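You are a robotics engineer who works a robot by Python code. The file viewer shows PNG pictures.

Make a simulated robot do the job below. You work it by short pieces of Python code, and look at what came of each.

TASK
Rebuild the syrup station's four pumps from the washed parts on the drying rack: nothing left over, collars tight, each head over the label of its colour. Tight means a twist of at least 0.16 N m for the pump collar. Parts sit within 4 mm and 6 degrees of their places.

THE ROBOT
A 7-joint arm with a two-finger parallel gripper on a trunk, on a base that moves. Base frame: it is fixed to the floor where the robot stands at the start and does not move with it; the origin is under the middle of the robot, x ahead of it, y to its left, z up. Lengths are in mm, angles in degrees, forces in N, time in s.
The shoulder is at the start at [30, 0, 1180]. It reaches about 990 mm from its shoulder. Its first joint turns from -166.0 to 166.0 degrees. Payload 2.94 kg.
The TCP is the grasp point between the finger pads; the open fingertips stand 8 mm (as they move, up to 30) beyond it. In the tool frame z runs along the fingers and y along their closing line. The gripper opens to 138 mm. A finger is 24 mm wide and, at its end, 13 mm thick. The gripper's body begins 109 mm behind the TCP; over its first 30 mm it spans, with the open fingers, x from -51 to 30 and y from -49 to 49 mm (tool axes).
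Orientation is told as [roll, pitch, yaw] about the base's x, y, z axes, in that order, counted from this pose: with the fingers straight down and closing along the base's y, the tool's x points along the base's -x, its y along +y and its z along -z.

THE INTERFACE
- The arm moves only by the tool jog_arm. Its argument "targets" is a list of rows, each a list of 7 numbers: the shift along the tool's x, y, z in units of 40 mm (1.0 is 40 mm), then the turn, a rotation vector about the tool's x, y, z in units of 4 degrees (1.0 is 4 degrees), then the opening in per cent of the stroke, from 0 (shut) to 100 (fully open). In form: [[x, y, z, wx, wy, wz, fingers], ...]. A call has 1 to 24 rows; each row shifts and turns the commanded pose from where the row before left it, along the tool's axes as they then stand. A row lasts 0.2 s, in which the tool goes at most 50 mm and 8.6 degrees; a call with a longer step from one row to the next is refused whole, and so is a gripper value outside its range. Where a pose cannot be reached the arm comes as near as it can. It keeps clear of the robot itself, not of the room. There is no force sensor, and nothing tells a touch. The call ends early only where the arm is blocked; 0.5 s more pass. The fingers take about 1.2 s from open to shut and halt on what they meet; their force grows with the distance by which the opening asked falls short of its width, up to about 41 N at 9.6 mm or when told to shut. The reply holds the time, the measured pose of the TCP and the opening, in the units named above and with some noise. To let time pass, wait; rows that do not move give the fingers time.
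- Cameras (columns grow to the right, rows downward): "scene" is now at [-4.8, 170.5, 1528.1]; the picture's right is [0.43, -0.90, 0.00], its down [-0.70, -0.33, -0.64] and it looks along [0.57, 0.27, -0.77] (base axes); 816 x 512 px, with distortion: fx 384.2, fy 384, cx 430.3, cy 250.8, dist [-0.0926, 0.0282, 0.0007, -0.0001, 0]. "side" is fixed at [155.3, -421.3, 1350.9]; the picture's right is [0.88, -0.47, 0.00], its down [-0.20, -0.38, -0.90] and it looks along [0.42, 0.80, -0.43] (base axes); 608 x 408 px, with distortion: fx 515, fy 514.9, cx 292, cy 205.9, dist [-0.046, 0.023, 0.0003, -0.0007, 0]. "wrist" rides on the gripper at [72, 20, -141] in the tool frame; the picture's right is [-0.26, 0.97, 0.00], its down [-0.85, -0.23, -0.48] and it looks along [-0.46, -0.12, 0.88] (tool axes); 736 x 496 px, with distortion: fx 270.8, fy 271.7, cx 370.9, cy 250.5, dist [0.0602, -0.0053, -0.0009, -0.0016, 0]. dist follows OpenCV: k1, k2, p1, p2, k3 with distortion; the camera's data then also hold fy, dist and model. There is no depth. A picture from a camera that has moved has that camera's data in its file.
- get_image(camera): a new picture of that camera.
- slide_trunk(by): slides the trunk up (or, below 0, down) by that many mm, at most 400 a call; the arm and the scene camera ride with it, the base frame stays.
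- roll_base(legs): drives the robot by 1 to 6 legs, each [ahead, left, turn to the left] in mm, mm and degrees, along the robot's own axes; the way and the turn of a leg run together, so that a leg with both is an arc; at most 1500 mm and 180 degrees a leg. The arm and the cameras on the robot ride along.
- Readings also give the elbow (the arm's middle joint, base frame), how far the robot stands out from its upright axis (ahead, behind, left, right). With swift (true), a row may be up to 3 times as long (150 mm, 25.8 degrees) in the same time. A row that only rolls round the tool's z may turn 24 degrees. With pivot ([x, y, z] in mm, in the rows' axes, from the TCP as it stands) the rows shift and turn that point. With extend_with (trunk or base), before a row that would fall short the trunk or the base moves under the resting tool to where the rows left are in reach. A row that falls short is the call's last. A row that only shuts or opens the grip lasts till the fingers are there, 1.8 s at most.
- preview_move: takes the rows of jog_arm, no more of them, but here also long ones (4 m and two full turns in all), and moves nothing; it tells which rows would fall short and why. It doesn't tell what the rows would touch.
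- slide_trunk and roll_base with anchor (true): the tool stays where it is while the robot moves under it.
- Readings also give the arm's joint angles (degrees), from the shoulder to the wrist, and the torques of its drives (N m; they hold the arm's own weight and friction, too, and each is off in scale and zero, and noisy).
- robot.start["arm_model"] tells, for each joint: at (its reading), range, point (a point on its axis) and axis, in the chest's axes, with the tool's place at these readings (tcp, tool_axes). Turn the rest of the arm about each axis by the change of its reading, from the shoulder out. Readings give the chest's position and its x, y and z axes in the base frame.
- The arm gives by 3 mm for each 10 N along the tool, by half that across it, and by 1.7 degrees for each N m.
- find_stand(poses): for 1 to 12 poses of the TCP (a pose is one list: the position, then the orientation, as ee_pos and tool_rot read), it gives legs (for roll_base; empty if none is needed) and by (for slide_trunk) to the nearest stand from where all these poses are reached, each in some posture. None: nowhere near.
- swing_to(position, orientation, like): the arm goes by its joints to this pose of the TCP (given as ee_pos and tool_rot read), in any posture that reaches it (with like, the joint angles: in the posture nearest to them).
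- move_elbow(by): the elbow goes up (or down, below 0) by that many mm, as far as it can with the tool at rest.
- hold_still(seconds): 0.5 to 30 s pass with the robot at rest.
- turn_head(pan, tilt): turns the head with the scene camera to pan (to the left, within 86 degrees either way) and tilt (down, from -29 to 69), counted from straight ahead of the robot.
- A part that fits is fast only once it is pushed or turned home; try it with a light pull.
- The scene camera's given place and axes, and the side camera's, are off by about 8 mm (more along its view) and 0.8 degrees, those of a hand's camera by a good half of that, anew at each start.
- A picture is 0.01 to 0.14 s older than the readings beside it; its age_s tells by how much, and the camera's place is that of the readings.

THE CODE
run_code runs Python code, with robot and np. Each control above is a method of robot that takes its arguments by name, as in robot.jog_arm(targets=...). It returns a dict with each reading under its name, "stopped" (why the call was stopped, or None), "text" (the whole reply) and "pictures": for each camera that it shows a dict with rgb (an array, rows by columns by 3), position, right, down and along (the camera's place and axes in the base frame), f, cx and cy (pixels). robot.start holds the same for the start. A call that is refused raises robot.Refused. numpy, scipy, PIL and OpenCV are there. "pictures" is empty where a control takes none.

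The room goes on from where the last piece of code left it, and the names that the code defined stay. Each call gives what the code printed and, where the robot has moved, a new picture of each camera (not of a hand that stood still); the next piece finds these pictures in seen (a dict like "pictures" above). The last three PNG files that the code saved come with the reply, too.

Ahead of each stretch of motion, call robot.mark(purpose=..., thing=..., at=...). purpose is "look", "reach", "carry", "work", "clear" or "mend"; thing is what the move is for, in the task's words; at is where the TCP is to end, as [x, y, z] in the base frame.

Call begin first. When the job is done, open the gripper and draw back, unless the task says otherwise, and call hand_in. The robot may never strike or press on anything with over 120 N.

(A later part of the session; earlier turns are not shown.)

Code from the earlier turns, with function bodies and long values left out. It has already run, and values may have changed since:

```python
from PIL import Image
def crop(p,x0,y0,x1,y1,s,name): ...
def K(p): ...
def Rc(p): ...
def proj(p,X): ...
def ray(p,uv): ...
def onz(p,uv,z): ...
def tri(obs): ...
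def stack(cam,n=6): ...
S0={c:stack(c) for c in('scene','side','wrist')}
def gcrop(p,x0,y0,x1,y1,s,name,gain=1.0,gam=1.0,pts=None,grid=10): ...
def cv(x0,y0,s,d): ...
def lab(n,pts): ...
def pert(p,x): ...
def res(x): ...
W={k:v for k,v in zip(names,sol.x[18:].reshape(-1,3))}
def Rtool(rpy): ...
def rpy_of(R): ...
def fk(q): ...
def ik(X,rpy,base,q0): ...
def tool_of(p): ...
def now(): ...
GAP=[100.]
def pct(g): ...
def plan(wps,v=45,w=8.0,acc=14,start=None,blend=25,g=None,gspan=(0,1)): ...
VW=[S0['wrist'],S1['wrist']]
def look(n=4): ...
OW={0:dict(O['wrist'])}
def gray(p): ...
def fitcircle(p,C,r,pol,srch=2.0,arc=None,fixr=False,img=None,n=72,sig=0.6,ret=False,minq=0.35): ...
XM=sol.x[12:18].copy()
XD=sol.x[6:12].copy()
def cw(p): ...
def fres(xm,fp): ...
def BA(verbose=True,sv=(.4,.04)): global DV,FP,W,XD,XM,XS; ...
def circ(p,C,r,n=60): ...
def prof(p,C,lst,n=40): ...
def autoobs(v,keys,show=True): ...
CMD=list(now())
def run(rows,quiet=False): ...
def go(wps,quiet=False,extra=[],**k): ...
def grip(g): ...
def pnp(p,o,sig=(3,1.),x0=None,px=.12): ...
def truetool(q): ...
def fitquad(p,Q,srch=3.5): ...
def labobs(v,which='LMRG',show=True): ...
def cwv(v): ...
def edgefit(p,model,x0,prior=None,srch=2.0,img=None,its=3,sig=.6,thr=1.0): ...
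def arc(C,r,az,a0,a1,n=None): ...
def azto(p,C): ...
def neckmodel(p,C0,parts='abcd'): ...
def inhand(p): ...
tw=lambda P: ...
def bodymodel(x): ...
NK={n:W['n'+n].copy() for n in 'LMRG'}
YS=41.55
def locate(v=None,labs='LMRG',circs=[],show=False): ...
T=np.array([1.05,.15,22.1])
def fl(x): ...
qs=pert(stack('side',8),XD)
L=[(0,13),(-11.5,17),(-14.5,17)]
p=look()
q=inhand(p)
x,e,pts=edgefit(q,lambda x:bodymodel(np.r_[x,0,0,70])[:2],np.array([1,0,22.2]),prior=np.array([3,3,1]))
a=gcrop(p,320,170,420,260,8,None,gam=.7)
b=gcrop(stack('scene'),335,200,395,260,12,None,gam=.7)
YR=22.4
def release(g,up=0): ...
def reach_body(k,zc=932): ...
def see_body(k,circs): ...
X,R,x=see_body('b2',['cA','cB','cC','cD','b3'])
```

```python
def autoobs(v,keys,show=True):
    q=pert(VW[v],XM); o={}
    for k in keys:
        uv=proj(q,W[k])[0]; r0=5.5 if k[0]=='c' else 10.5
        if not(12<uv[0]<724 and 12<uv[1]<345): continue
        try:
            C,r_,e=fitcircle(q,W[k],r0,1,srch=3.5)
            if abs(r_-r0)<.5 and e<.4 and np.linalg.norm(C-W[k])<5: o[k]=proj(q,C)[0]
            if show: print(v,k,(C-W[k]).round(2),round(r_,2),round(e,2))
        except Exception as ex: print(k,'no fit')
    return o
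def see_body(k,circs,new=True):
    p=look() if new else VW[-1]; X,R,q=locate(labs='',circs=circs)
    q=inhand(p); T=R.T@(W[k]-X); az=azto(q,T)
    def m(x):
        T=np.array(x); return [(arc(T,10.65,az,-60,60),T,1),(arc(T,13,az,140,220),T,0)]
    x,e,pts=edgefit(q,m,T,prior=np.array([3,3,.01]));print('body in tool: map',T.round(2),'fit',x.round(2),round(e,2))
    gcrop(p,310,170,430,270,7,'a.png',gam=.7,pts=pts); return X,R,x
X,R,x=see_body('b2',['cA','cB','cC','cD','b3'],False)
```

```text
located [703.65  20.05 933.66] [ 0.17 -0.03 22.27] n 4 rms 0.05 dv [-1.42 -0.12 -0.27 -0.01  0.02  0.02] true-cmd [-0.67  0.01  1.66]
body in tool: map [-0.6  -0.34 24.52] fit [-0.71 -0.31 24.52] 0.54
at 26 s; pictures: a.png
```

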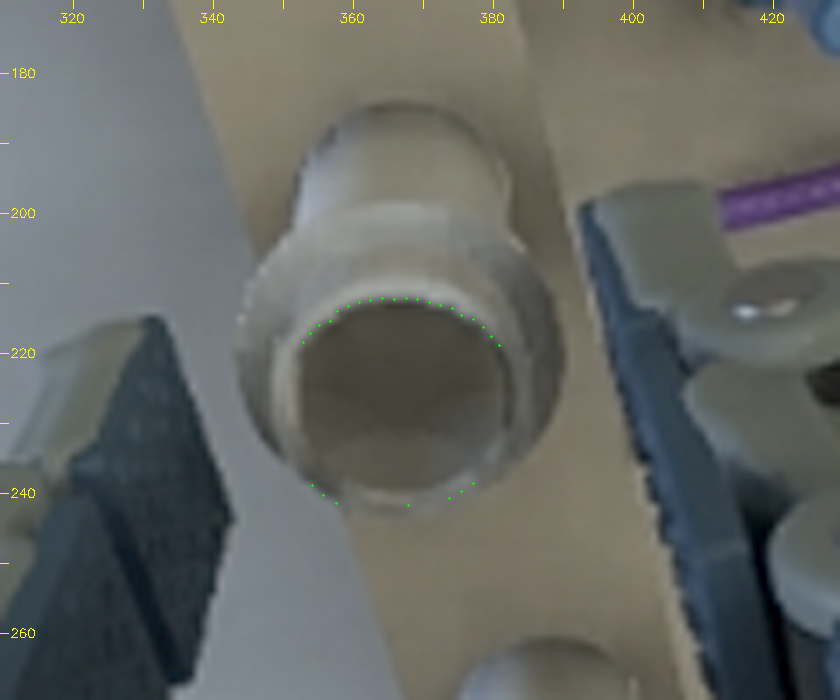

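```python
def tshift(d): return CMD[0]+CMD[1]@np.array(d,float)
def take_body(k,x,circs):
    robot.mark(purpose='reach',thing='pump body',at=list(W[k]+[0,0,22.5]))
    r=go([(tshift([x[0],x[1],x[2]-22.5]),YR)],g=pct(33),extra=grip(0))
    p=look(); X,R,q=locate(labs='',circs=circs); T=R.T@(W[k]-X); print('in tool',T.round(2))
    return T,r['finger_gap']
def heldbody(p,z):
    q=inhand(p)
    def m(x):
        ax=np.array([x[3],x[4],1]);T=np.array(x[:3]);az=azto(q,T);B=T+ax*70.4
        return [(arc(T,10.65,az,-60,60),T,1),(arc(T,13,az,140,220),T,0),(arc(B,13,az,-70,70),B,-1)]
    x,e,pts=edgefit(q,m,np.array([0.3,0,z,0,0]),prior=np.array([3,3,.01,.03,.03]));print('held',x.round(3),round(e,2))
    return np.array([x[0]+x[3]*70.4,x[1]+x[4]*70.4,x[2]+70.4]),pts
def carry_body(n,T):
    N=NK[n]; robot.mark(purpose='carry',thing='pump body to its neck',at=[N[0],N[1],951])
    c=CMD[0]; d=(N-c)[:2]; d/=np.linalg.norm(d); t=N[:2]-(Rtool([0,0,YS])@[T[0],T[1],0])[:2]
    r=go([([c[0],c[1],1075],YR),([c[0]+70*d[0],c[1]+70*d[1],1120],YR+2),([t[0],t[1],1120],YS),([t[0],t[1],1011],YS)],v=46,acc=7,blend=25)
    p=look(); X,R,q=locate(); B,pts=heldbody(p,T[2]); e=X+R@B-N; print('barrel bottom - neck',e.round(2))
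    gcrop(p,320,150,420,250,7,'a.png',gam=.7,pts=np.vstack([pts,circ(q,N,17.3)])); return e
T,g=take_body('b2',x,['cB','cC','cD','b3'])
if 22<g<27: e=carry_body('M',T)
```

```text
t 26.8 tcp [705.83  19.33 931.25] [ 0.17 -0.01 22.39] -cmd [ 0.74 -0.7   1.28] [ 0.16  0.06 -0.01] gap 24.9 
   q [19.8, 38.1, -7.1, 100.4, 6.8, 42.1, -31.0] tau [-0.71, -16.33, -0.34, -4.84, 0.0, 0.23, -0.1]
view 11
located [705.51  20.14 931.37] [ 0.18 -0.01 22.38] n 4 rms 0.06 dv [ 0.85 -0.15 -0.2   0.    0.   -0.02] true-cmd [0.41 0.12 1.39]
in tool [ 1.14  0.29 22.23]
t 32.9 tcp [ 423.14  594.92 1012.77] [ 0.11 -0.24 41.73] -cmd [-0.8  -0.42  1.77] [ 0.24 -0.11  0.18] gap 24.9 
   q [-38.1, 42.3, 12.6, 77.1, -9.6, 61.4, 32.3] tau [-0.61, -18.65, 1.52, -6.16, 0.03, 0.24, -0.16]
view 12
located [ 423.04  594.94 1013.38] [ 0.13 -0.24 41.7 ] n 16 rms 0.09 dv [ 0.06  0.23 -0.57 -0.   -0.   -0.03] true-cmd [-0.91 -0.4   2.38]
held [ 0.68  -0.28  22.231 -0.     0.004] 0.31
barrel bottom - neck [-0.2   0.11  6.04]
at 33 s; pictures: scene, wrist, side, a.png
```

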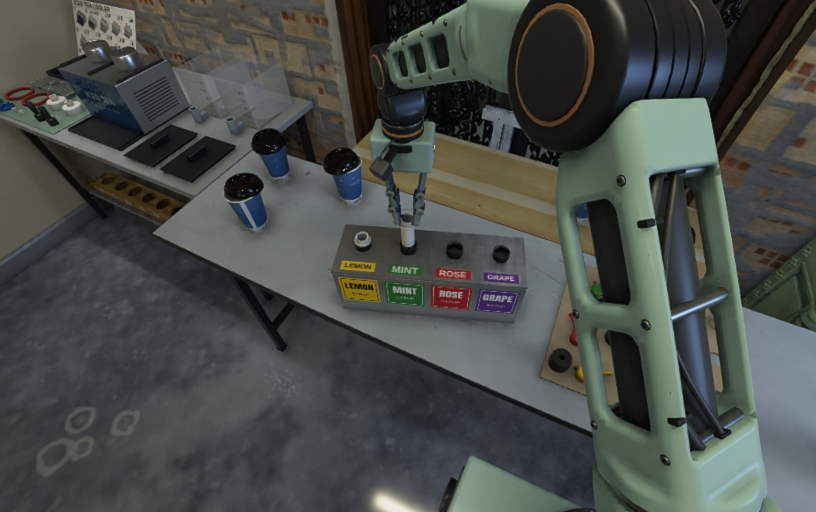

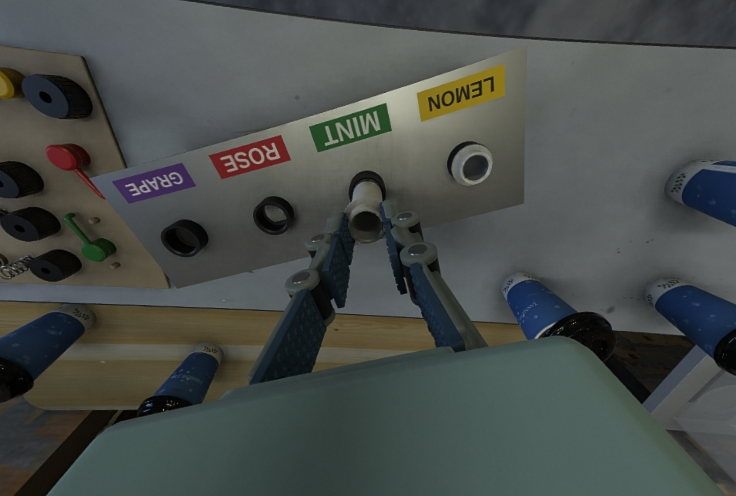

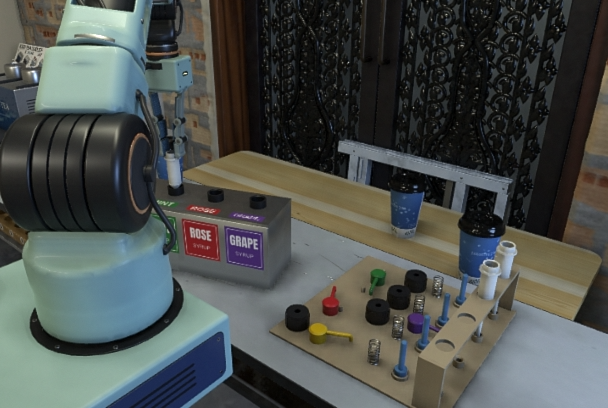

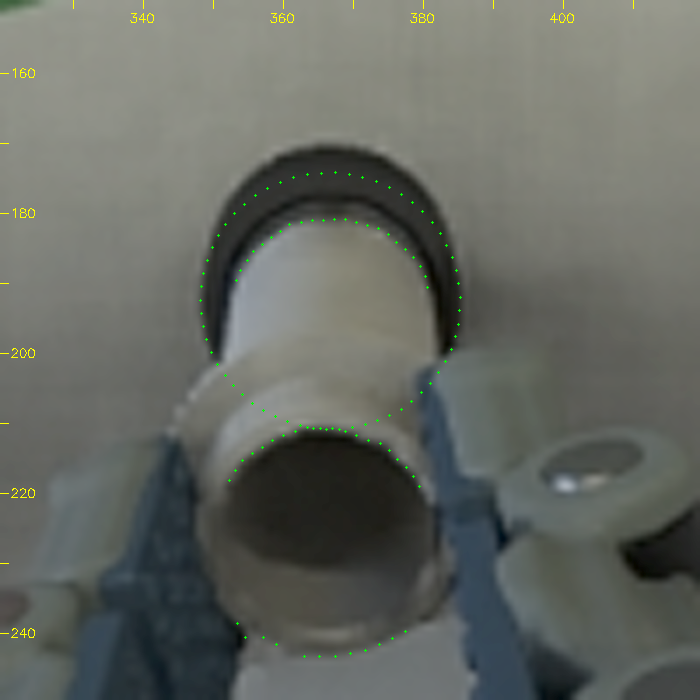

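```python
def steps(dzs,dxy=(0,0),nxy=1):
    """rows of vertical steps (down positive) in the base frame; the sideways shift is done in the first nxy rows"""
    rows=[]
    for i,dz in enumerate(dzs):
        d=np.array([dxy[0]/nxy*(i<nxy),dxy[1]/nxy*(i<nxy),-dz]); rows.append([*map(float,CMD[1].T@d/40),0,0,0,GAP[0]])
    return rows
def seat_body(n,e,z):
    tot=e[2]+56.5+3
    r=run(steps([1.5,3,4,6,10,13,13]+[(tot-50.5)*.65,(tot-50.5)*.35],-e[:2]))
    p=look(); X,R,q=locate(); print('top - neck',(X+R@[.7,0,z]-NK[n]).round(2))
    gcrop(p,320,170,420,260,7,'a.png',gam=.7); return (X+R@[.7,0,z]-NK[n])[2]
h=seat_body('M',e,T[2])
```

```text
t 35.1 tcp [423.09 595.13 950.08] [ 0.29 -0.22 41.73] -cmd [-1.05 -0.1   4.62] [0.36 0.03 0.18] gap 24.9 
   q [-38.6, 47.3, 11.6, 79.3, -10.5, 54.1, 32.8] tau [-0.8, -17.58, 1.04, -5.85, -0.18, 0.22, -0.09]
view 13
located [423.74 594.57 949.32] [ 0.2  -0.22 41.7 ] n 16 rms 0.11 dv [-0.52 -0.14  0.83  0.03  0.09  0.02] true-cmd [-0.4  -0.66  3.86]
top - neck [ 0.33 -0.58 12.38]
at 35 s; pictures: scene, wrist, side, a.png
```

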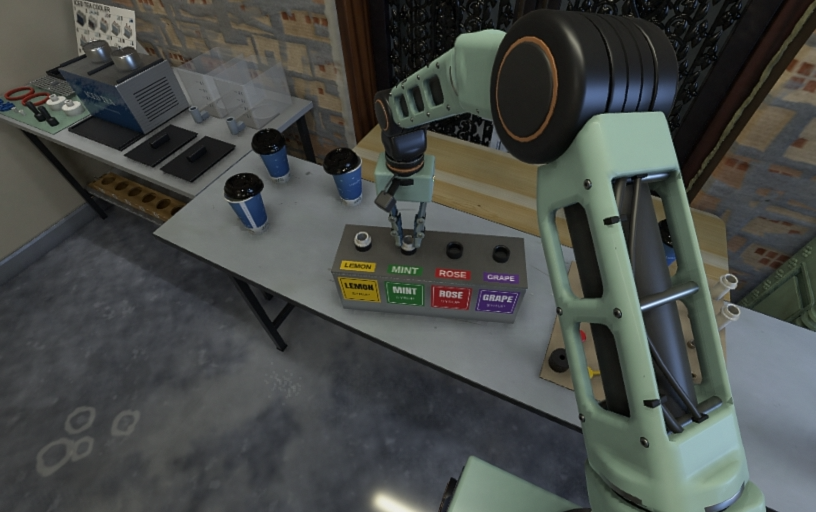

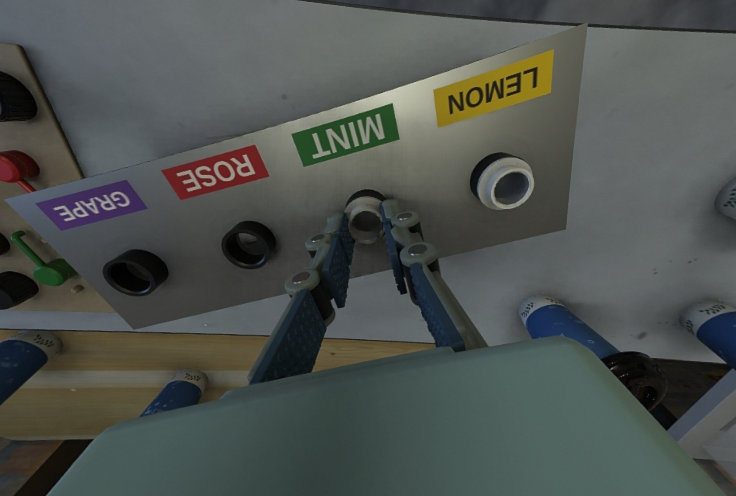

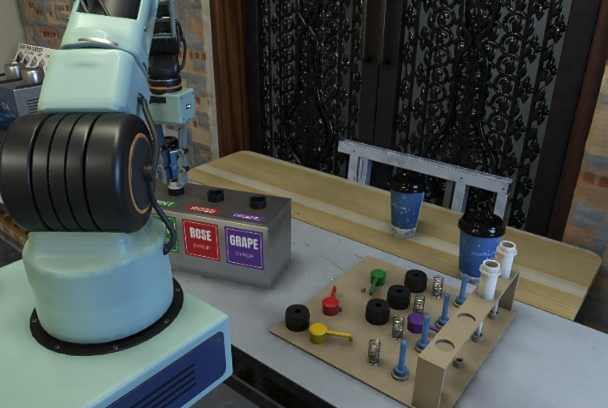

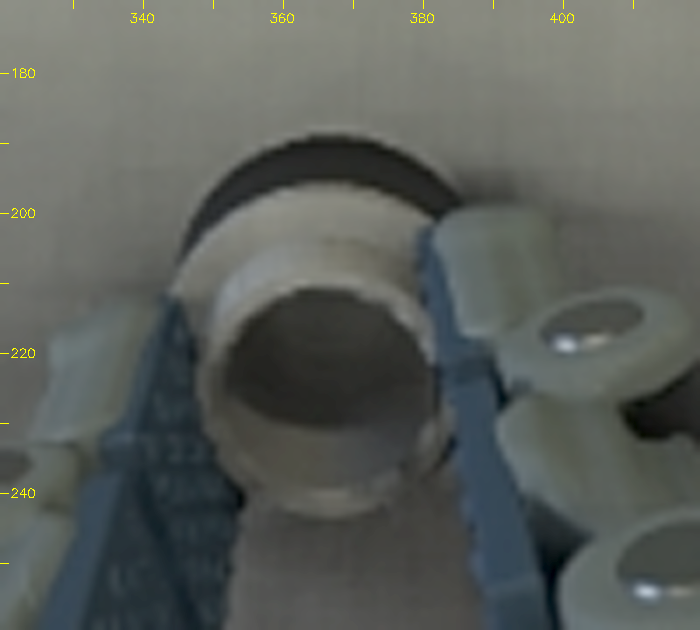

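```python
q=cwv(13)
def bodytop(q,C,pz=3):
    az=azto(q,C)
    def m(x):
        T=np.array(x[:3]); return [(arc(T,x[3],az,-180,174),T,1),(arc(T+[0,0,-13],16.85,az,-60,60),T+[0,0,-13],-1)]
    return edgefit(q,m,np.r_[C,10.6],prior=np.array([3,3,pz,.3]))
for v in (12,13):
    x,e,pts=bodytop(cwv(v),NK['L']+[0,0,13]);print(v,(x[:3]-NK['L']).round(2),x[3].round(2),round(e,2))
gcrop(VW[13],455,140,550,220,8,'b.png',gam=.8,pts=pts)
robot.mark(purpose='clear',thing='pump body',at=[423,595,950])
release(42,2)
reach_body('b3',931)
X,R,x=see_body('b3',['cB','cC','cD','b4'])
```

```text
12 [0.43 0.82 8.92] 10.61 0.13
13 [ 0.42  0.68 10.14] 10.59 0.21
t 40.8 tcp [779.54  50.83 931.47] [ 0.34 -0.3  22.43] -cmd [1.2  0.28 0.47] [ 0.43 -0.15  0.03] gap 42.0 
   q [22.5, 46.9, 1.0, 82.4, -0.5, 50.5, -22.2] tau [-0.55, -18.92, 0.41, -5.52, 0.02, 0.17, -0.16]
view 14
located [779.28  49.71 931.58] [ 0.26 -0.28 22.5 ] n 4 rms 0.16 dv [-0.95 -0.31 -0.29  0.    0.04  0.09] true-cmd [ 0.94 -0.85  0.58]
body in tool: map [ 0.66  1.04 22.5 ] fit [ 0.33  1.3  22.5 ] 0.39
at 41 s; pictures: scene, wrist, side, b.png, a.png
```

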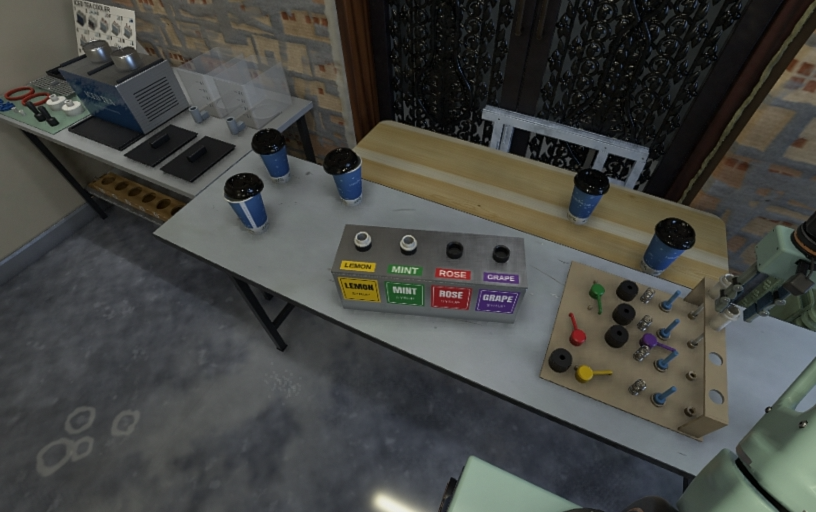

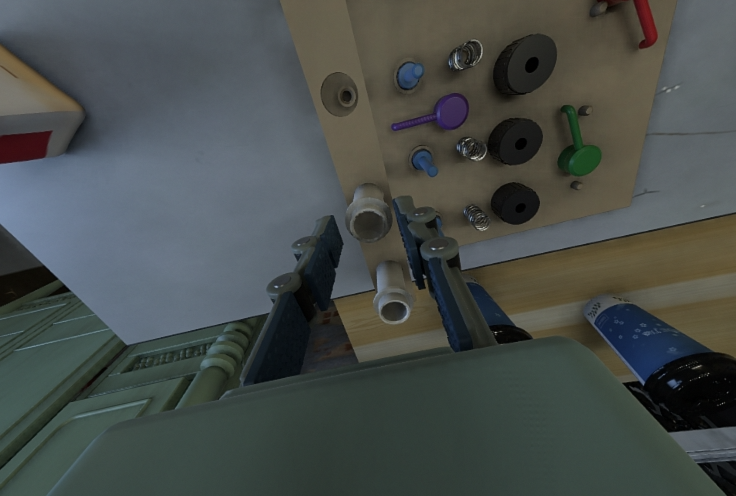

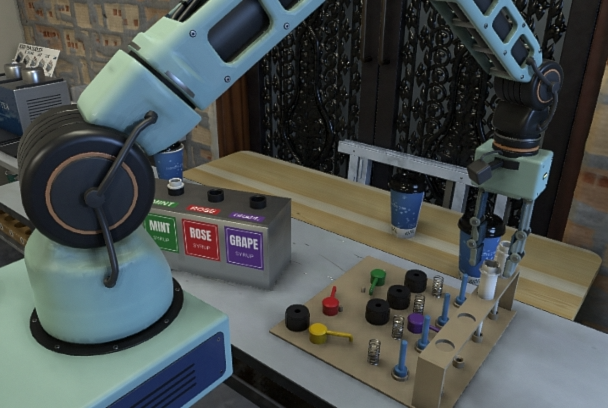

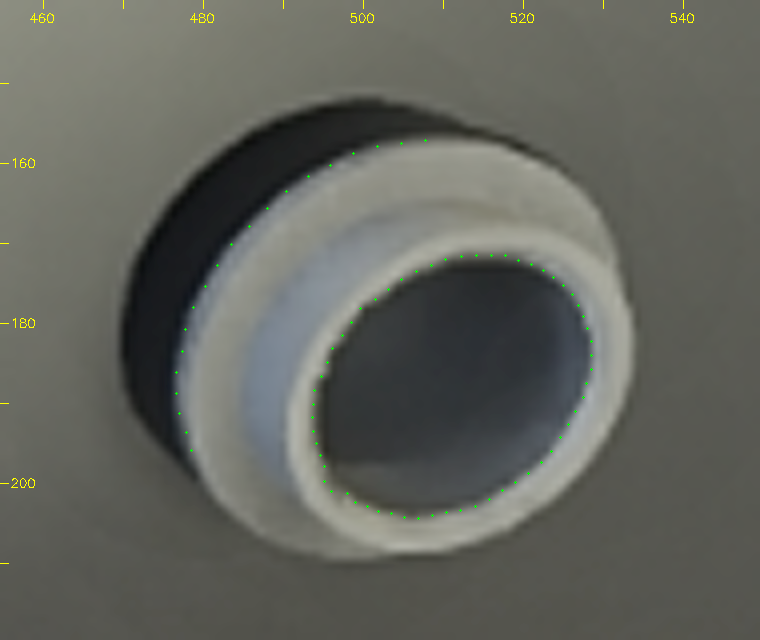

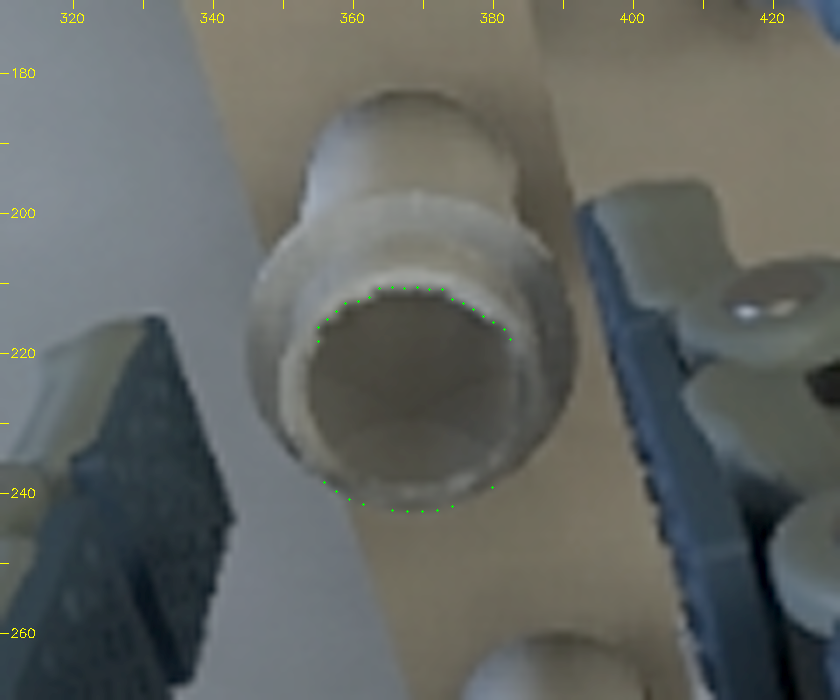

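```python
T,g=take_body('b3',np.array([.2,1.0,22.5]),['cB','cC','cD','b4'])
if 22<g<27: e=carry_body('R',T)
```

```text
t 41.7 tcp [779.21  48.98 931.84] [ 0.17 -0.31 22.44] -cmd [ 1.44 -2.42  0.84] [ 0.28 -0.22  0.04] gap 25.0 
   q [22.5, 46.8, 1.0, 82.8, -0.5, 50.3, -22.1] tau [-0.5, -18.39, 0.4, -5.65, 0.02, 0.33, -0.15]
view 15
located [778.03  50.62 931.69] [ 0.16 -0.31 22.48] n 4 rms 0.08 dv [ 1.77 -0.93 -0.33 -0.   -0.    0.04] true-cmd [ 0.26 -0.78  0.69]
in tool [-0.14 -0.24 22.6 ]
t 47.1 tcp [ 486.7   522.58 1013.44] [ 0.31 -0.35 41.74] -cmd [ 0.51 -0.61  2.44] [ 0.46 -0.05  0.19] gap 25.0 
   q [-26.9, 36.9, 14.5, 87.1, -10.1, 56.9, 24.3] tau [-0.99, -17.06, 1.76, -5.81, -0.01, 0.19, -0.09]
view 16
located [ 486.87  522.77 1013.94] [ 0.29 -0.36 41.71] n 16 rms 0.13 dv [ 0.18  0.41 -0.32  0.02  0.03 -0.02] true-cmd [ 0.68 -0.42  2.94]
held [-0.129 -0.182 22.604  0.003  0.002] 0.28
barrel bottom - neck [0.5  0.35 6.23]
at 47 s; pictures: scene, wrist, side, a.png
```

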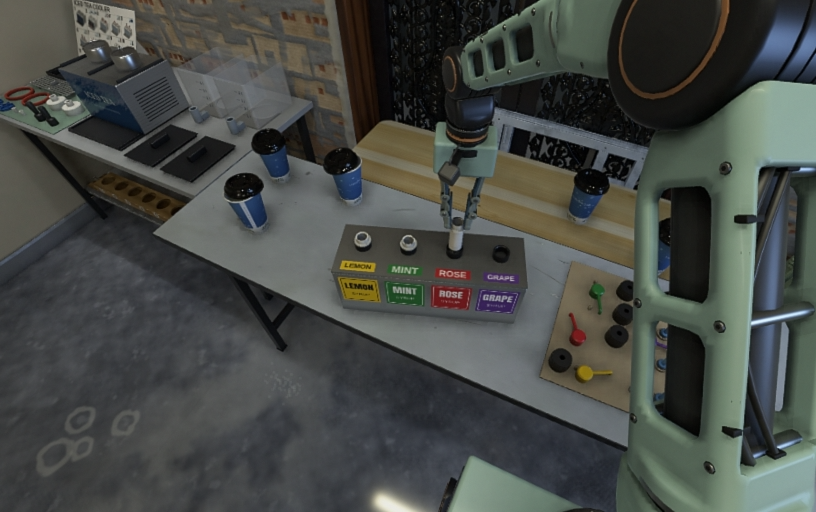

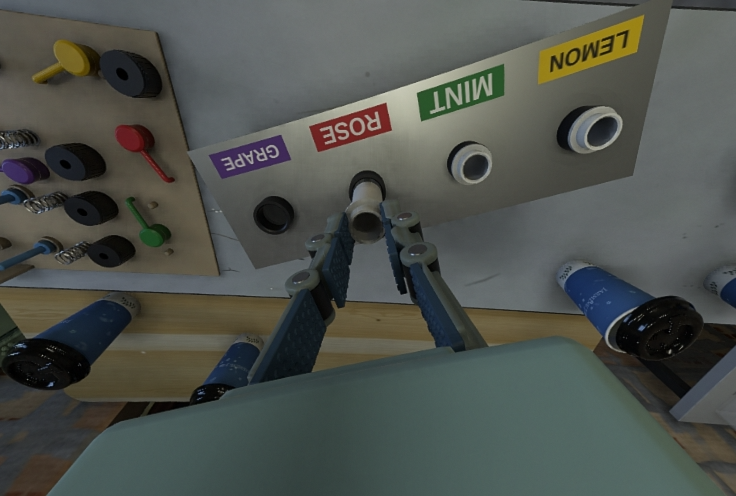

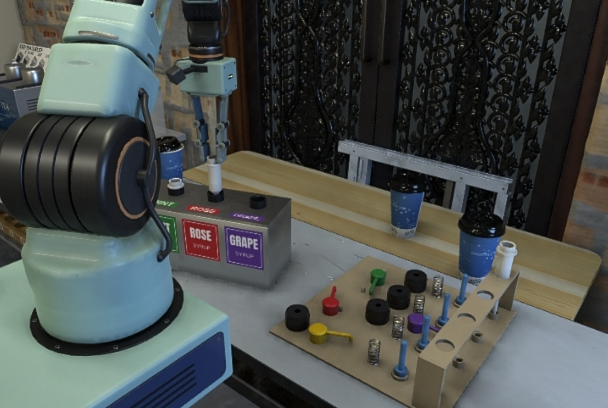

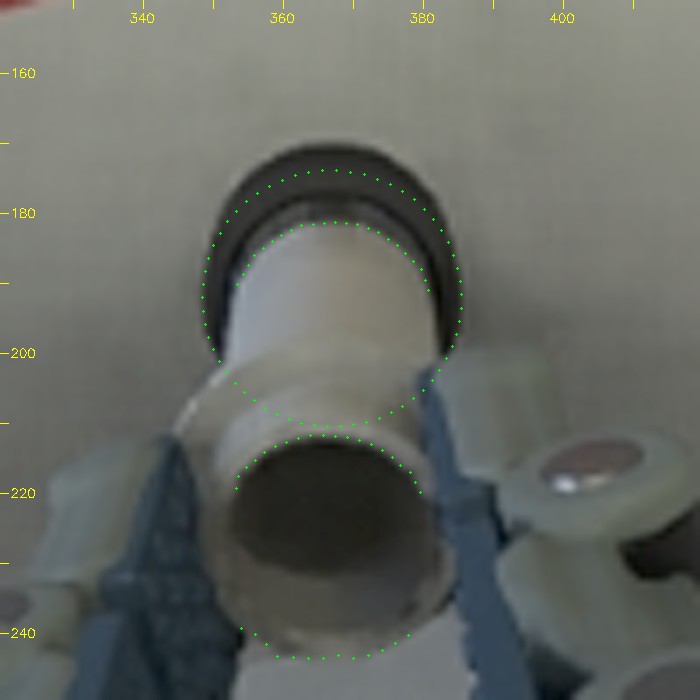

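```python
h=seat_body('R',e*[.7,.7,1],T[2])
if h<15:
    robot.mark(purpose='clear',thing='pump body',at=[486,523,950])
    release(42,2)
    reach_body('b4',931)
    X,R,x=see_body('b4',['cC','cD'])
```

```text
t 49.3 tcp [484.63 522.87 950.12] [ 0.06 -0.42 41.59] -cmd [-1.2  -0.08  4.85] [ 0.33 -0.27  0.04] gap 25.0 
   q [-28.1, 42.2, 13.0, 89.4, -11.6, 49.3, 25.6] tau [-1.1, -15.24, 1.84, -3.99, 0.31, 1.08, -0.17]
view 17
located [485.66 522.21 949.86] [ 0.06 -0.42 41.63] n 12 rms 0.09 dv [-1.09  0.43  0.53  0.   -0.02  0.04] true-cmd [-0.17 -0.73  4.59]
top - neck [-1.2  -1.23 12.55]
t 54.7 tcp [852.94  81.05 931.64] [ 0.03 -0.19 22.67] -cmd [ 1.04 -0.32  0.64] [ 0.1  -0.17  0.27] gap 42.1 
   q [21.6, 59.3, 5.3, 58.1, -5.0, 62.6, -17.4] tau [-0.91, -21.7, 0.83, -6.1, 0.0, 0.17, -0.1]
view 18
located [853.22  80.15 931.9 ] [ 0.03 -0.19 22.66] n 2 rms 0.06 dv [-0.89  0.28 -0.15 -0.    0.01 -0.  ] true-cmd [ 1.33 -1.21  0.9 ]
body in tool: map [ 0.83  1.62 22.82] fit [ 0.23  0.86 22.82] 0.32
at 55 s; pictures: scene, wrist, side, a.png
```

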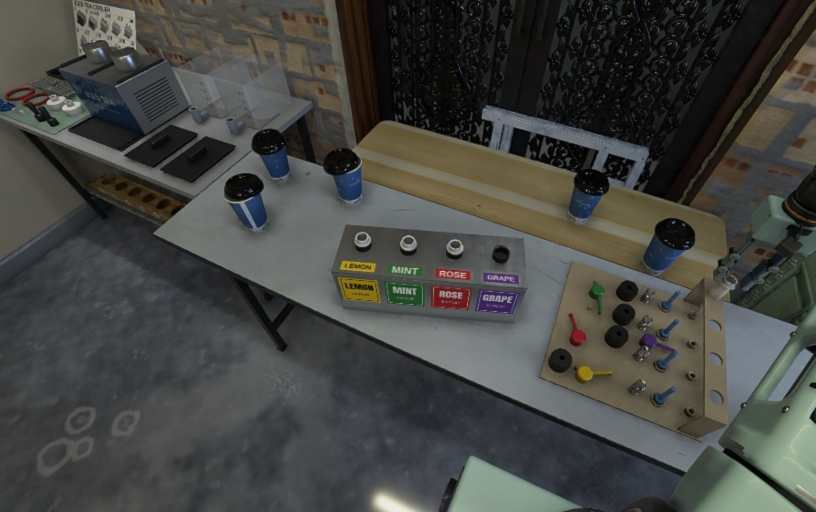

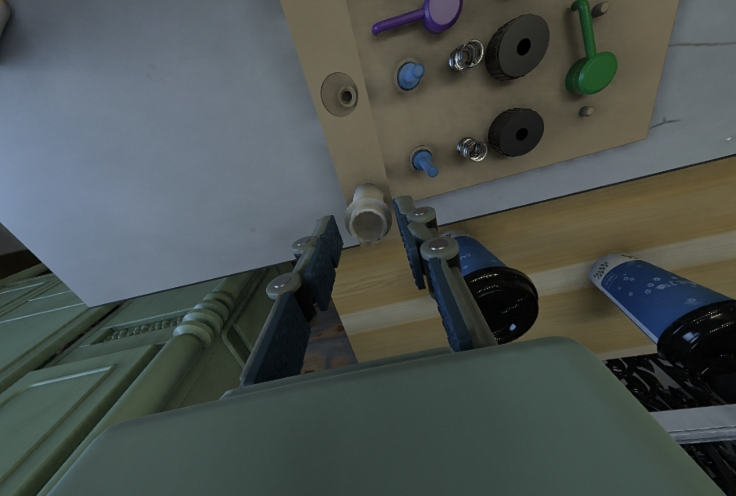

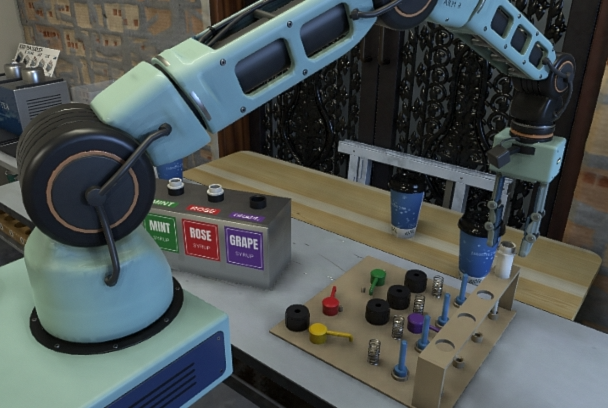

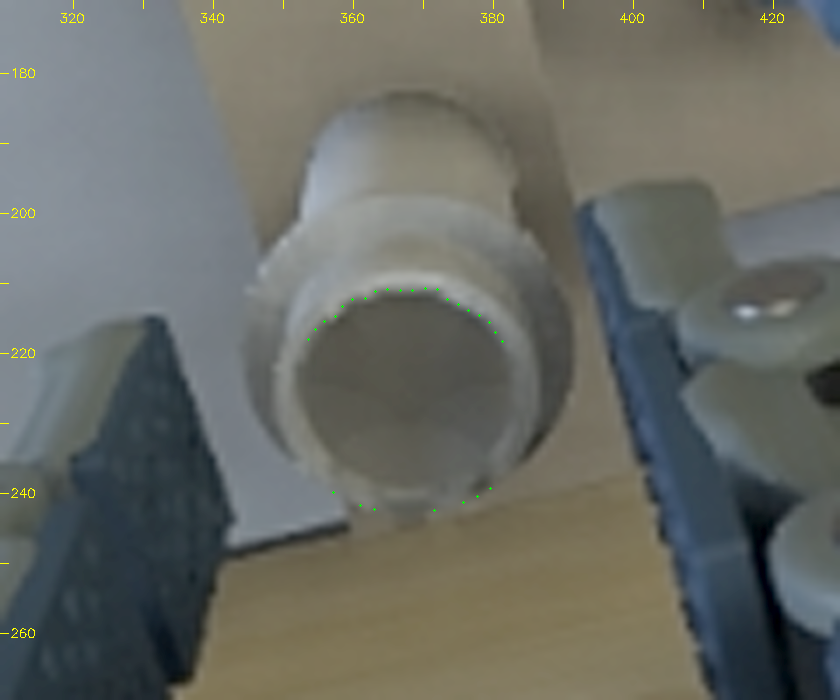

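```python
T,g=take_body('b4',np.array([.1,.8,22.8]),['cC','cD'])
if 22<g<27: e=carry_body('G',T*[0,0,1])
```

```text
t 55.9 tcp [852.35  81.5  931.86] [ 0.09 -0.23 22.73] -cmd [ 0.85 -0.57  1.16] [ 0.17 -0.18  0.33] gap 24.9 
   q [21.6, 59.2, 5.3, 58.5, -5.0, 62.4, -17.3] tau [-0.69, -21.16, 0.9, -6.56, 0.0, 0.25, -0.11]
view 19
located [852.34  80.88 931.91] [ 0.09 -0.22 22.72] n 2 rms 0.1 dv [-0.58 -0.04 -0.09 -0.01  0.01 -0.01] true-cmd [ 0.84 -1.19  1.21]
in tool [ 0.31  0.59 22.84]
t 60.8 tcp [ 550.69  449.07 1012.91] [ 0.14 -0.28 41.67] -cmd [ 0.69 -2.33  1.91] [ 0.29 -0.11  0.12] gap 24.9 
   q [-15.2, 34.1, 16.2, 92.4, -10.8, 54.8, 15.2] tau [-0.28, -15.67, 1.61, -6.17, 0.11, 0.31, -0.15]
view 20
located [ 549.28  449.2  1013.02] [ 0.17 -0.27 41.69] n 12 rms 0.09 dv [ 0.65 -0.95 -0.67 -0.02 -0.03  0.01] true-cmd [-0.72 -2.2   2.02]
held [-0.323 -0.188 22.837  0.005  0.001] 0.31
barrel bottom - neck [-0.56 -1.82  5.08]
at 61 s; pictures: scene, wrist, side, a.png
```

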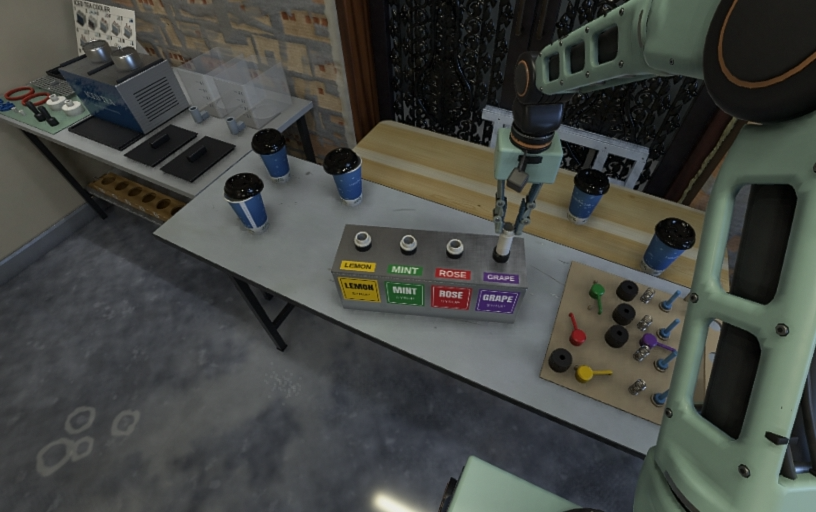

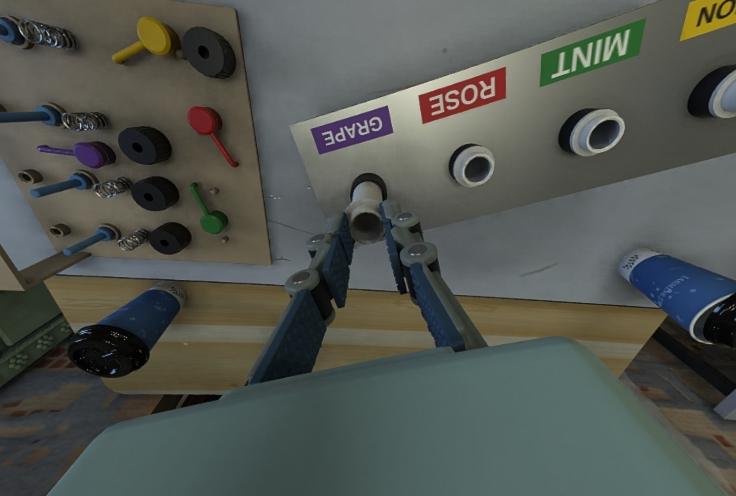

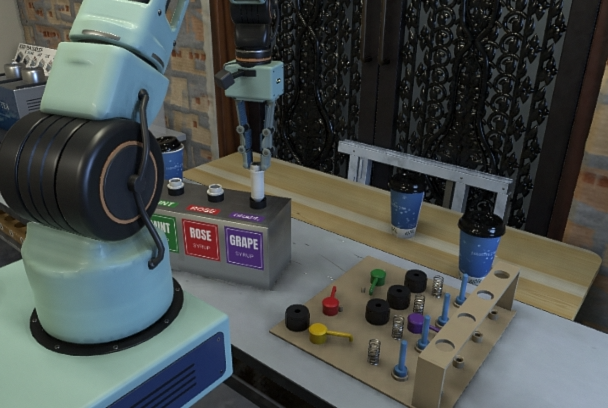

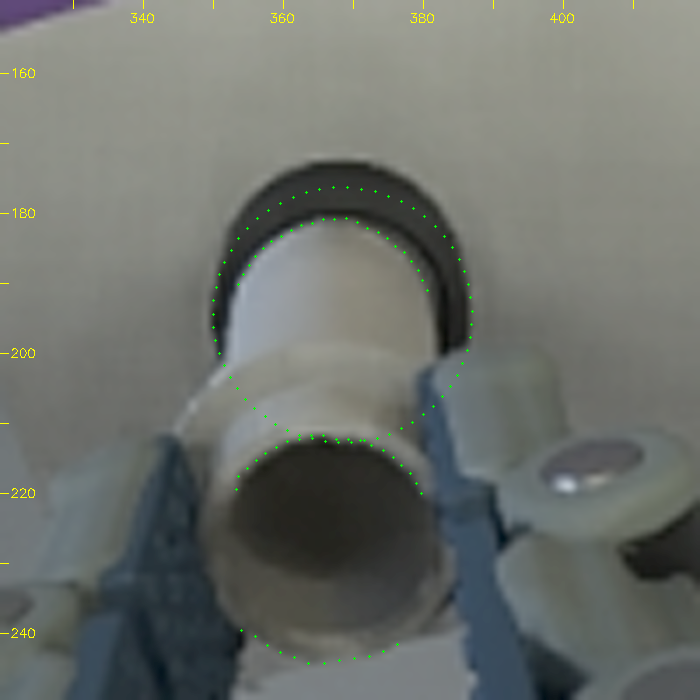

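```python
h=seat_body('G',e*[.8,.8,1],T[2])
a=gcrop(VW[20],0,5,130,135,6,None,gam=.7);b=gcrop(VW[20],30,140,160,270,6,None,gam=.7);Image.fromarray(np.hstack([a,b])).save('b.png')
a=gcrop(VW[18],385,25,505,185,6,None,gam=.7);b=gcrop(stack('side',8),360,300,440,396,10,None,gam=.7);Image.fromarray(np.hstack([a,b])).save('c.png')
```

```text
t 62.9 tcp [550.41 450.26 950.59] [ 0.26 -0.3  41.7 ] -cmd [-0.04 -2.6   4.17] [ 0.39 -0.05  0.15] gap 24.9 
   q [-16.4, 39.8, 14.6, 94.4, -12.5, 47.1, 16.5] tau [-1.05, -15.52, 1.14, -5.09, -0.15, 0.37, -0.07]
view 21
located [549.73 450.42 949.37] [ 0.25 -0.3  41.68] n 8 rms 0.15 dv [ 0.49 -1.06  0.81  0.    0.02 -0.02] true-cmd [-0.71 -2.44  2.95]
top - neck [-0.77 -1.3  11.83]
at 63 s; pictures: scene, wrist, side, a.png, b.png, c.png
```

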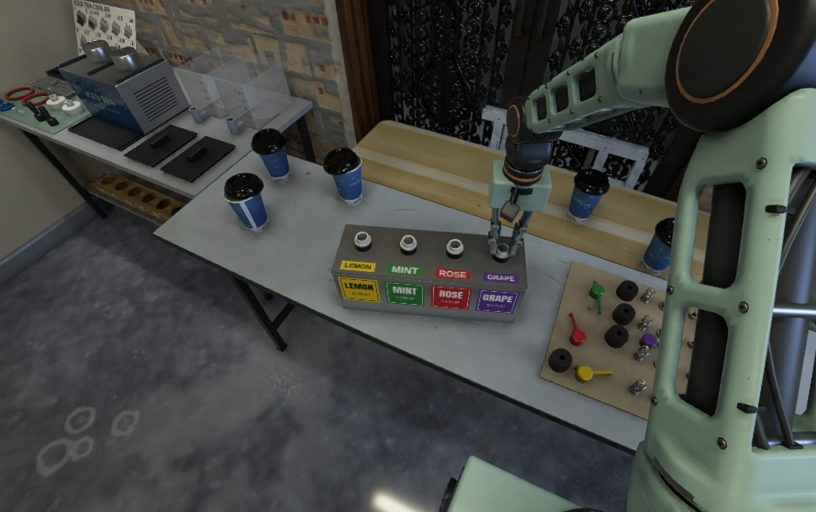

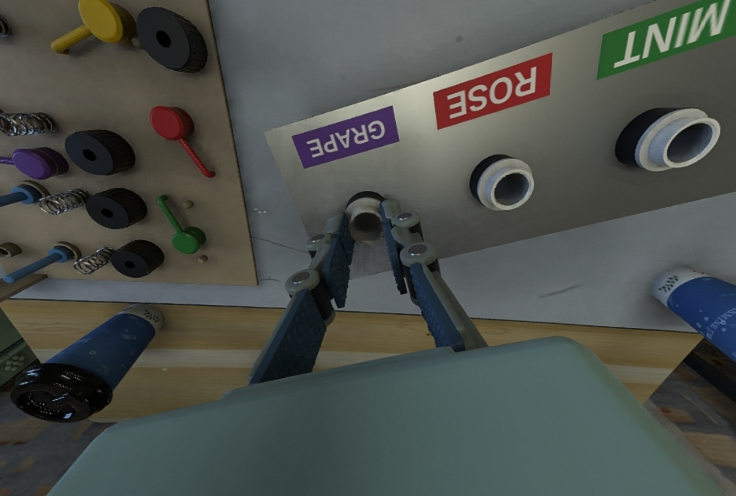

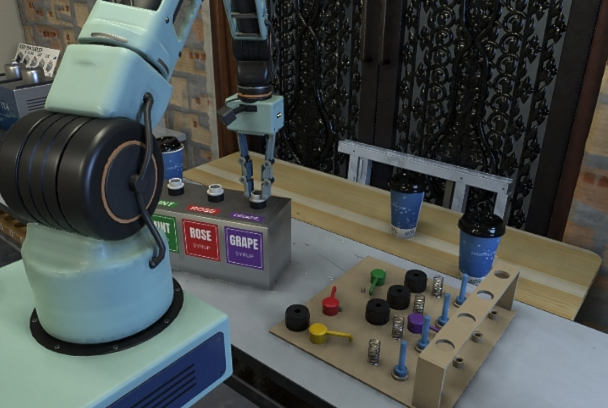

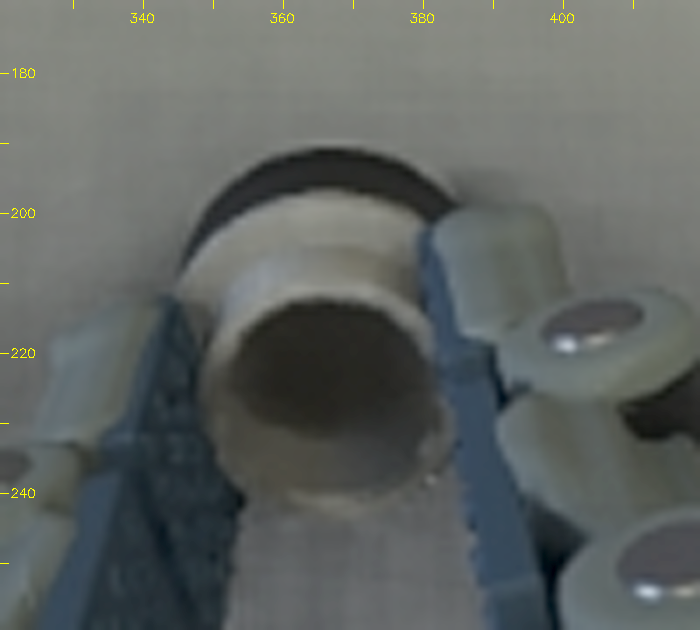

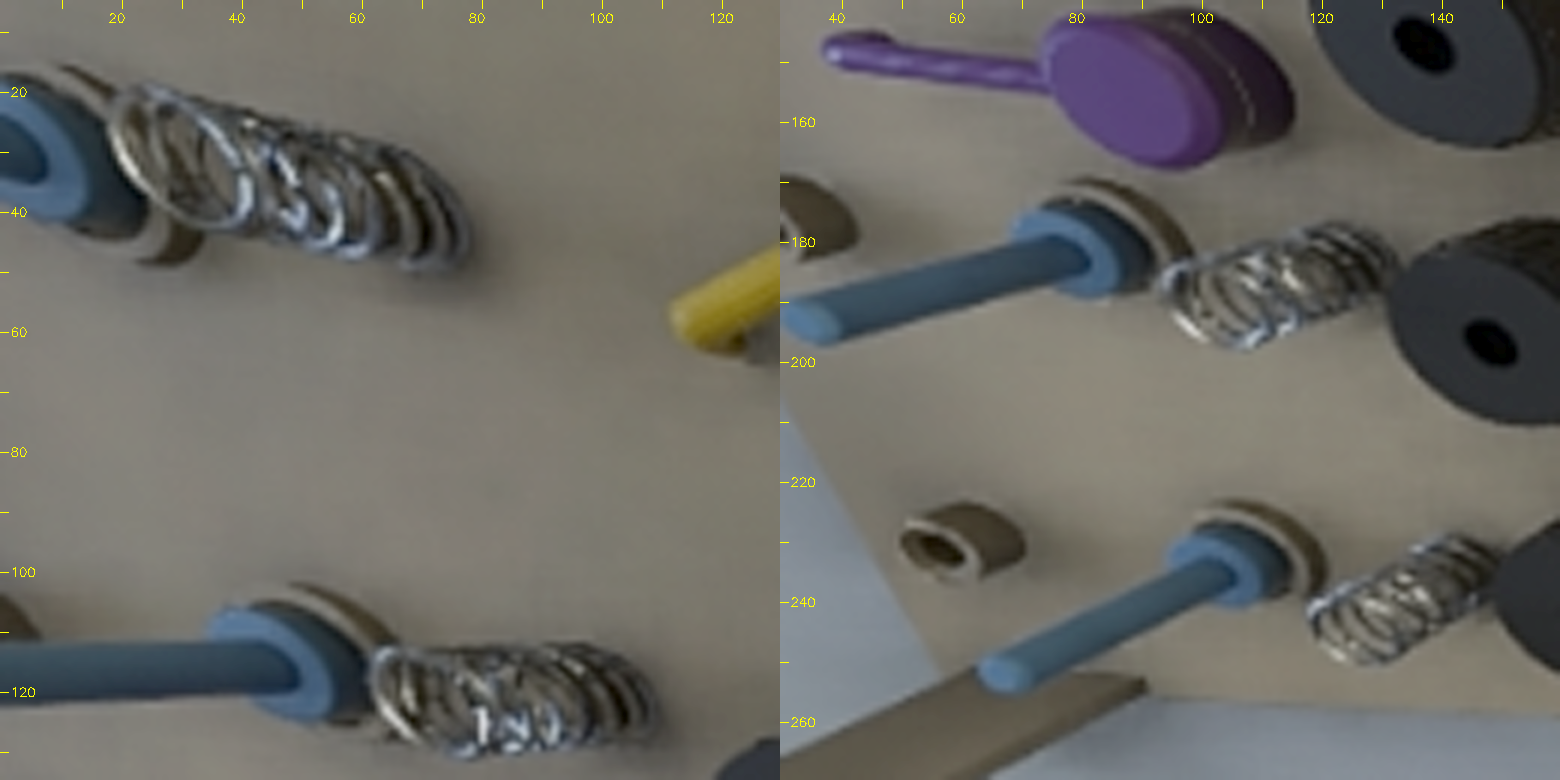

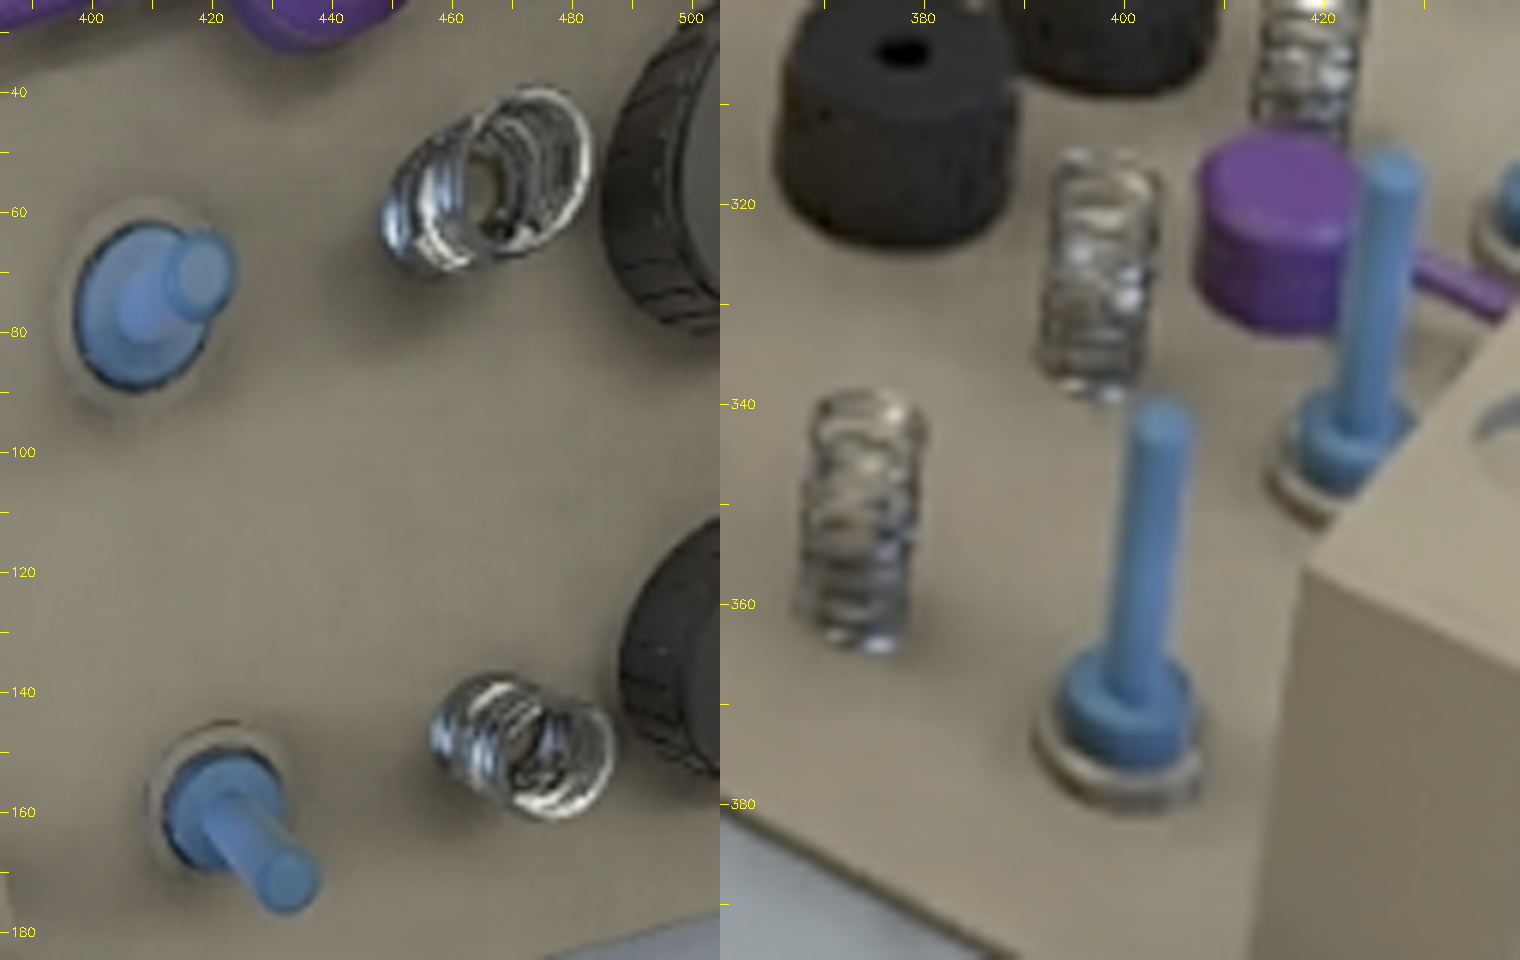

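```python
import time
t0=time.time()
for v in (6,8,10,12,13,14,16,17,18,20,21):
    o=dict(VW[v]['obs'])
    if v in (12,16,20,21): o.update(autoobs(v,['cA','cB','cC','cD'],False))
    OW[v]=o
BA(sv=(.9,.03)); print(time.time()-t0)
print({k:W[k].round(1).tolist() for k in W if k[0]=='f' and k[2]=='0'})
qs=pert(S0['side'],XD)
for k,ob in dict(s1=[(cwv(20),(30.1,31.75)),(qs,(374.35,341.35))],s3=[(cwv(18),(472.6,51.25)),(cwv(20),(103.25,190.4))],s4=[(cwv(18),(478.25,151.25)),(cwv(20),(124.6,244.25))]).items():
    X,e=tri(ob);print(k,X.round(1),e)
```

```text
cost 132.9 844 XM [ 2.16  4.54 -7.04  0.12 -0.31 -0.11] +- [0.15 0.31 0.83 0.05 0.04 0.04] FP [ 8.03 28.83 11.71 11.76 31.9   0.25  1.64]
s None 34 rms 0.25 worst LBL 0.81 
d None 37 rms 0.3 worst LBL 0.91 
w 0 29 rms 0.21 worst LBL 0.63 [ 1.06  0.25  0.4   0.02 -0.01  0.06]
w 1 43 rms 0.21 worst GTL 0.75 [-0.22 -0.36 -0.25 -0.01 -0.02 -0.03]
w 2 14 rms 0.2 worst kFL 0.79 [ 0.73  0.12  0.55 -0.01  0.01 -0.01]
w 3 5 rms 0.06 worst cD 0.13 [-0.51  0.23  0.04  0.   -0.    0.02]
w 4 5 rms 0.01 worst cD 0.03 [ 0.85  0.89 -0.34  0.01 -0.01  0.  ]
w 5 20 rms 0.06 worst fL2 0.14 [-0.05 -0.57 -0.14 -0.01  0.03 -0.06]
w 6 16 rms 0.06 worst fL1 0.2 [ 1.73 -0.44 -1.56 -0.01 -0.03 -0.01]
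w 8 12 rms 0.05 worst fL3 0.12 [-0.83  0.72  0.85  0.   -0.03  0.04]
w 10 4 rms 0.03 worst b3 0.05 [-0.82  0.02 -0.14 -0.    0.01  0.01]
w 12 19 rms 0.05 worst fL2 0.1 [ 0.    0.18 -0.66 -0.01 -0.   -0.04]
w 13 16 rms 0.06 worst fL0 0.12 [-0.5  -0.13  0.72  0.01  0.1   0.02]
w 14 4 rms 0.05 worst cB 0.08 [-0.76 -0.33 -0.33  0.    0.    0.01]
w 16 20 rms 0.08 worst fL3 0.26 [ 0.21  0.38 -0.36  0.02  0.03 -0.02]
w 17 12 rms 0.05 worst fR1 0.11 [-1.01  0.41  0.51  0.   -0.01  0.04]
w 18 2 rms 0.03 worst cD 0.05 [-0.09  0.35 -0.06  0.    0.   -0.  ]
w 20 16 rms 0.05 worst fM1 0.12 [ 0.74 -1.03 -0.49 -0.02 -0.04 -0.  ]
w 21 12 rms 0.06 worst fR1 0.17 [ 0.63 -1.01  0.75  0.01  0.02 -0.02]
b1 [631.   -9.9 909.1]; b2 [704.5  20.7 909.2]; b3 [778.3  51.2 909.2]; b4 [851.7  81.5 909.2]; cA [525.  238.8 784.5]; cB [662.4 183.6 784.5]; cC [725.  200.9 784.5]; cD [789.9 227.8 784.5]; fG0 [524.  381.7 899. ]; fG1 [477.8 433.9 899. ]; fG2 [494.1 448.4 898.9]; fG3 [540.4 396.2 898.9]; fL0 [333.2 596.8 898.9]; fL1 [286.9 648.9 899.1]; fL2 [303.3 663.4 899.1]; fL3 [349.6 611.2 898.8]; fM0 [396.8 525.1 898.9]; fM1 [350.6 577.2 898.9]; fM2 [366.9 591.7 898.9]; fM3 [413.2 539.6 898.9]; fR0 [460.5 453.4 898.9]; fR1 [414.1 505.6 899. ]; fR2 [430.5 520.  898.9]; fR3 [476.7 467.9 899. ]; hG [734.  278.9 775.6]; hP [704.6 127.3 775.7]; hR [597.3 242.6 775.7]; hY [536.6 187.  775.7]; kFL [781.2 376.5 752.4]; kNL [472.8 249.1 752.4]; kNR [597.8 -53.9 752.3]; nG [549.2 451.1 915.2]; nL [358.4 666.6 915.2]; nM [421.9 595.1 915.2]; nR [485.7 522.6 915.2]; p1 [606.6  48.6 821.3]; p2 [679.9  79.4 821.3]; p3 [753.4 110.1 821.3]; p4 [828.  140.3 821.3]; 
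6.227454900741577
{'fL0': [333.2, 596.8, 898.9], 'fM0': [396.8, 525.1, 898.9], 'fR0': [460.5, 453.4, 898.9], 'fG0': [524.0, 381.7, 899.0]}
s1 [588.1  95.3 794.5] [array([ 0., -0.]), array([ 0., -0.])]
s3 [734.5 156.5 793.7] [array([0.2, 0.7]), array([-0.3, -0.4])]
s4 [808.5 186.3 795.3] [array([-0.3, -0.7]), array([0.2, 0.5])]
at 63 s; pictures: none, as the robot has not moved
```

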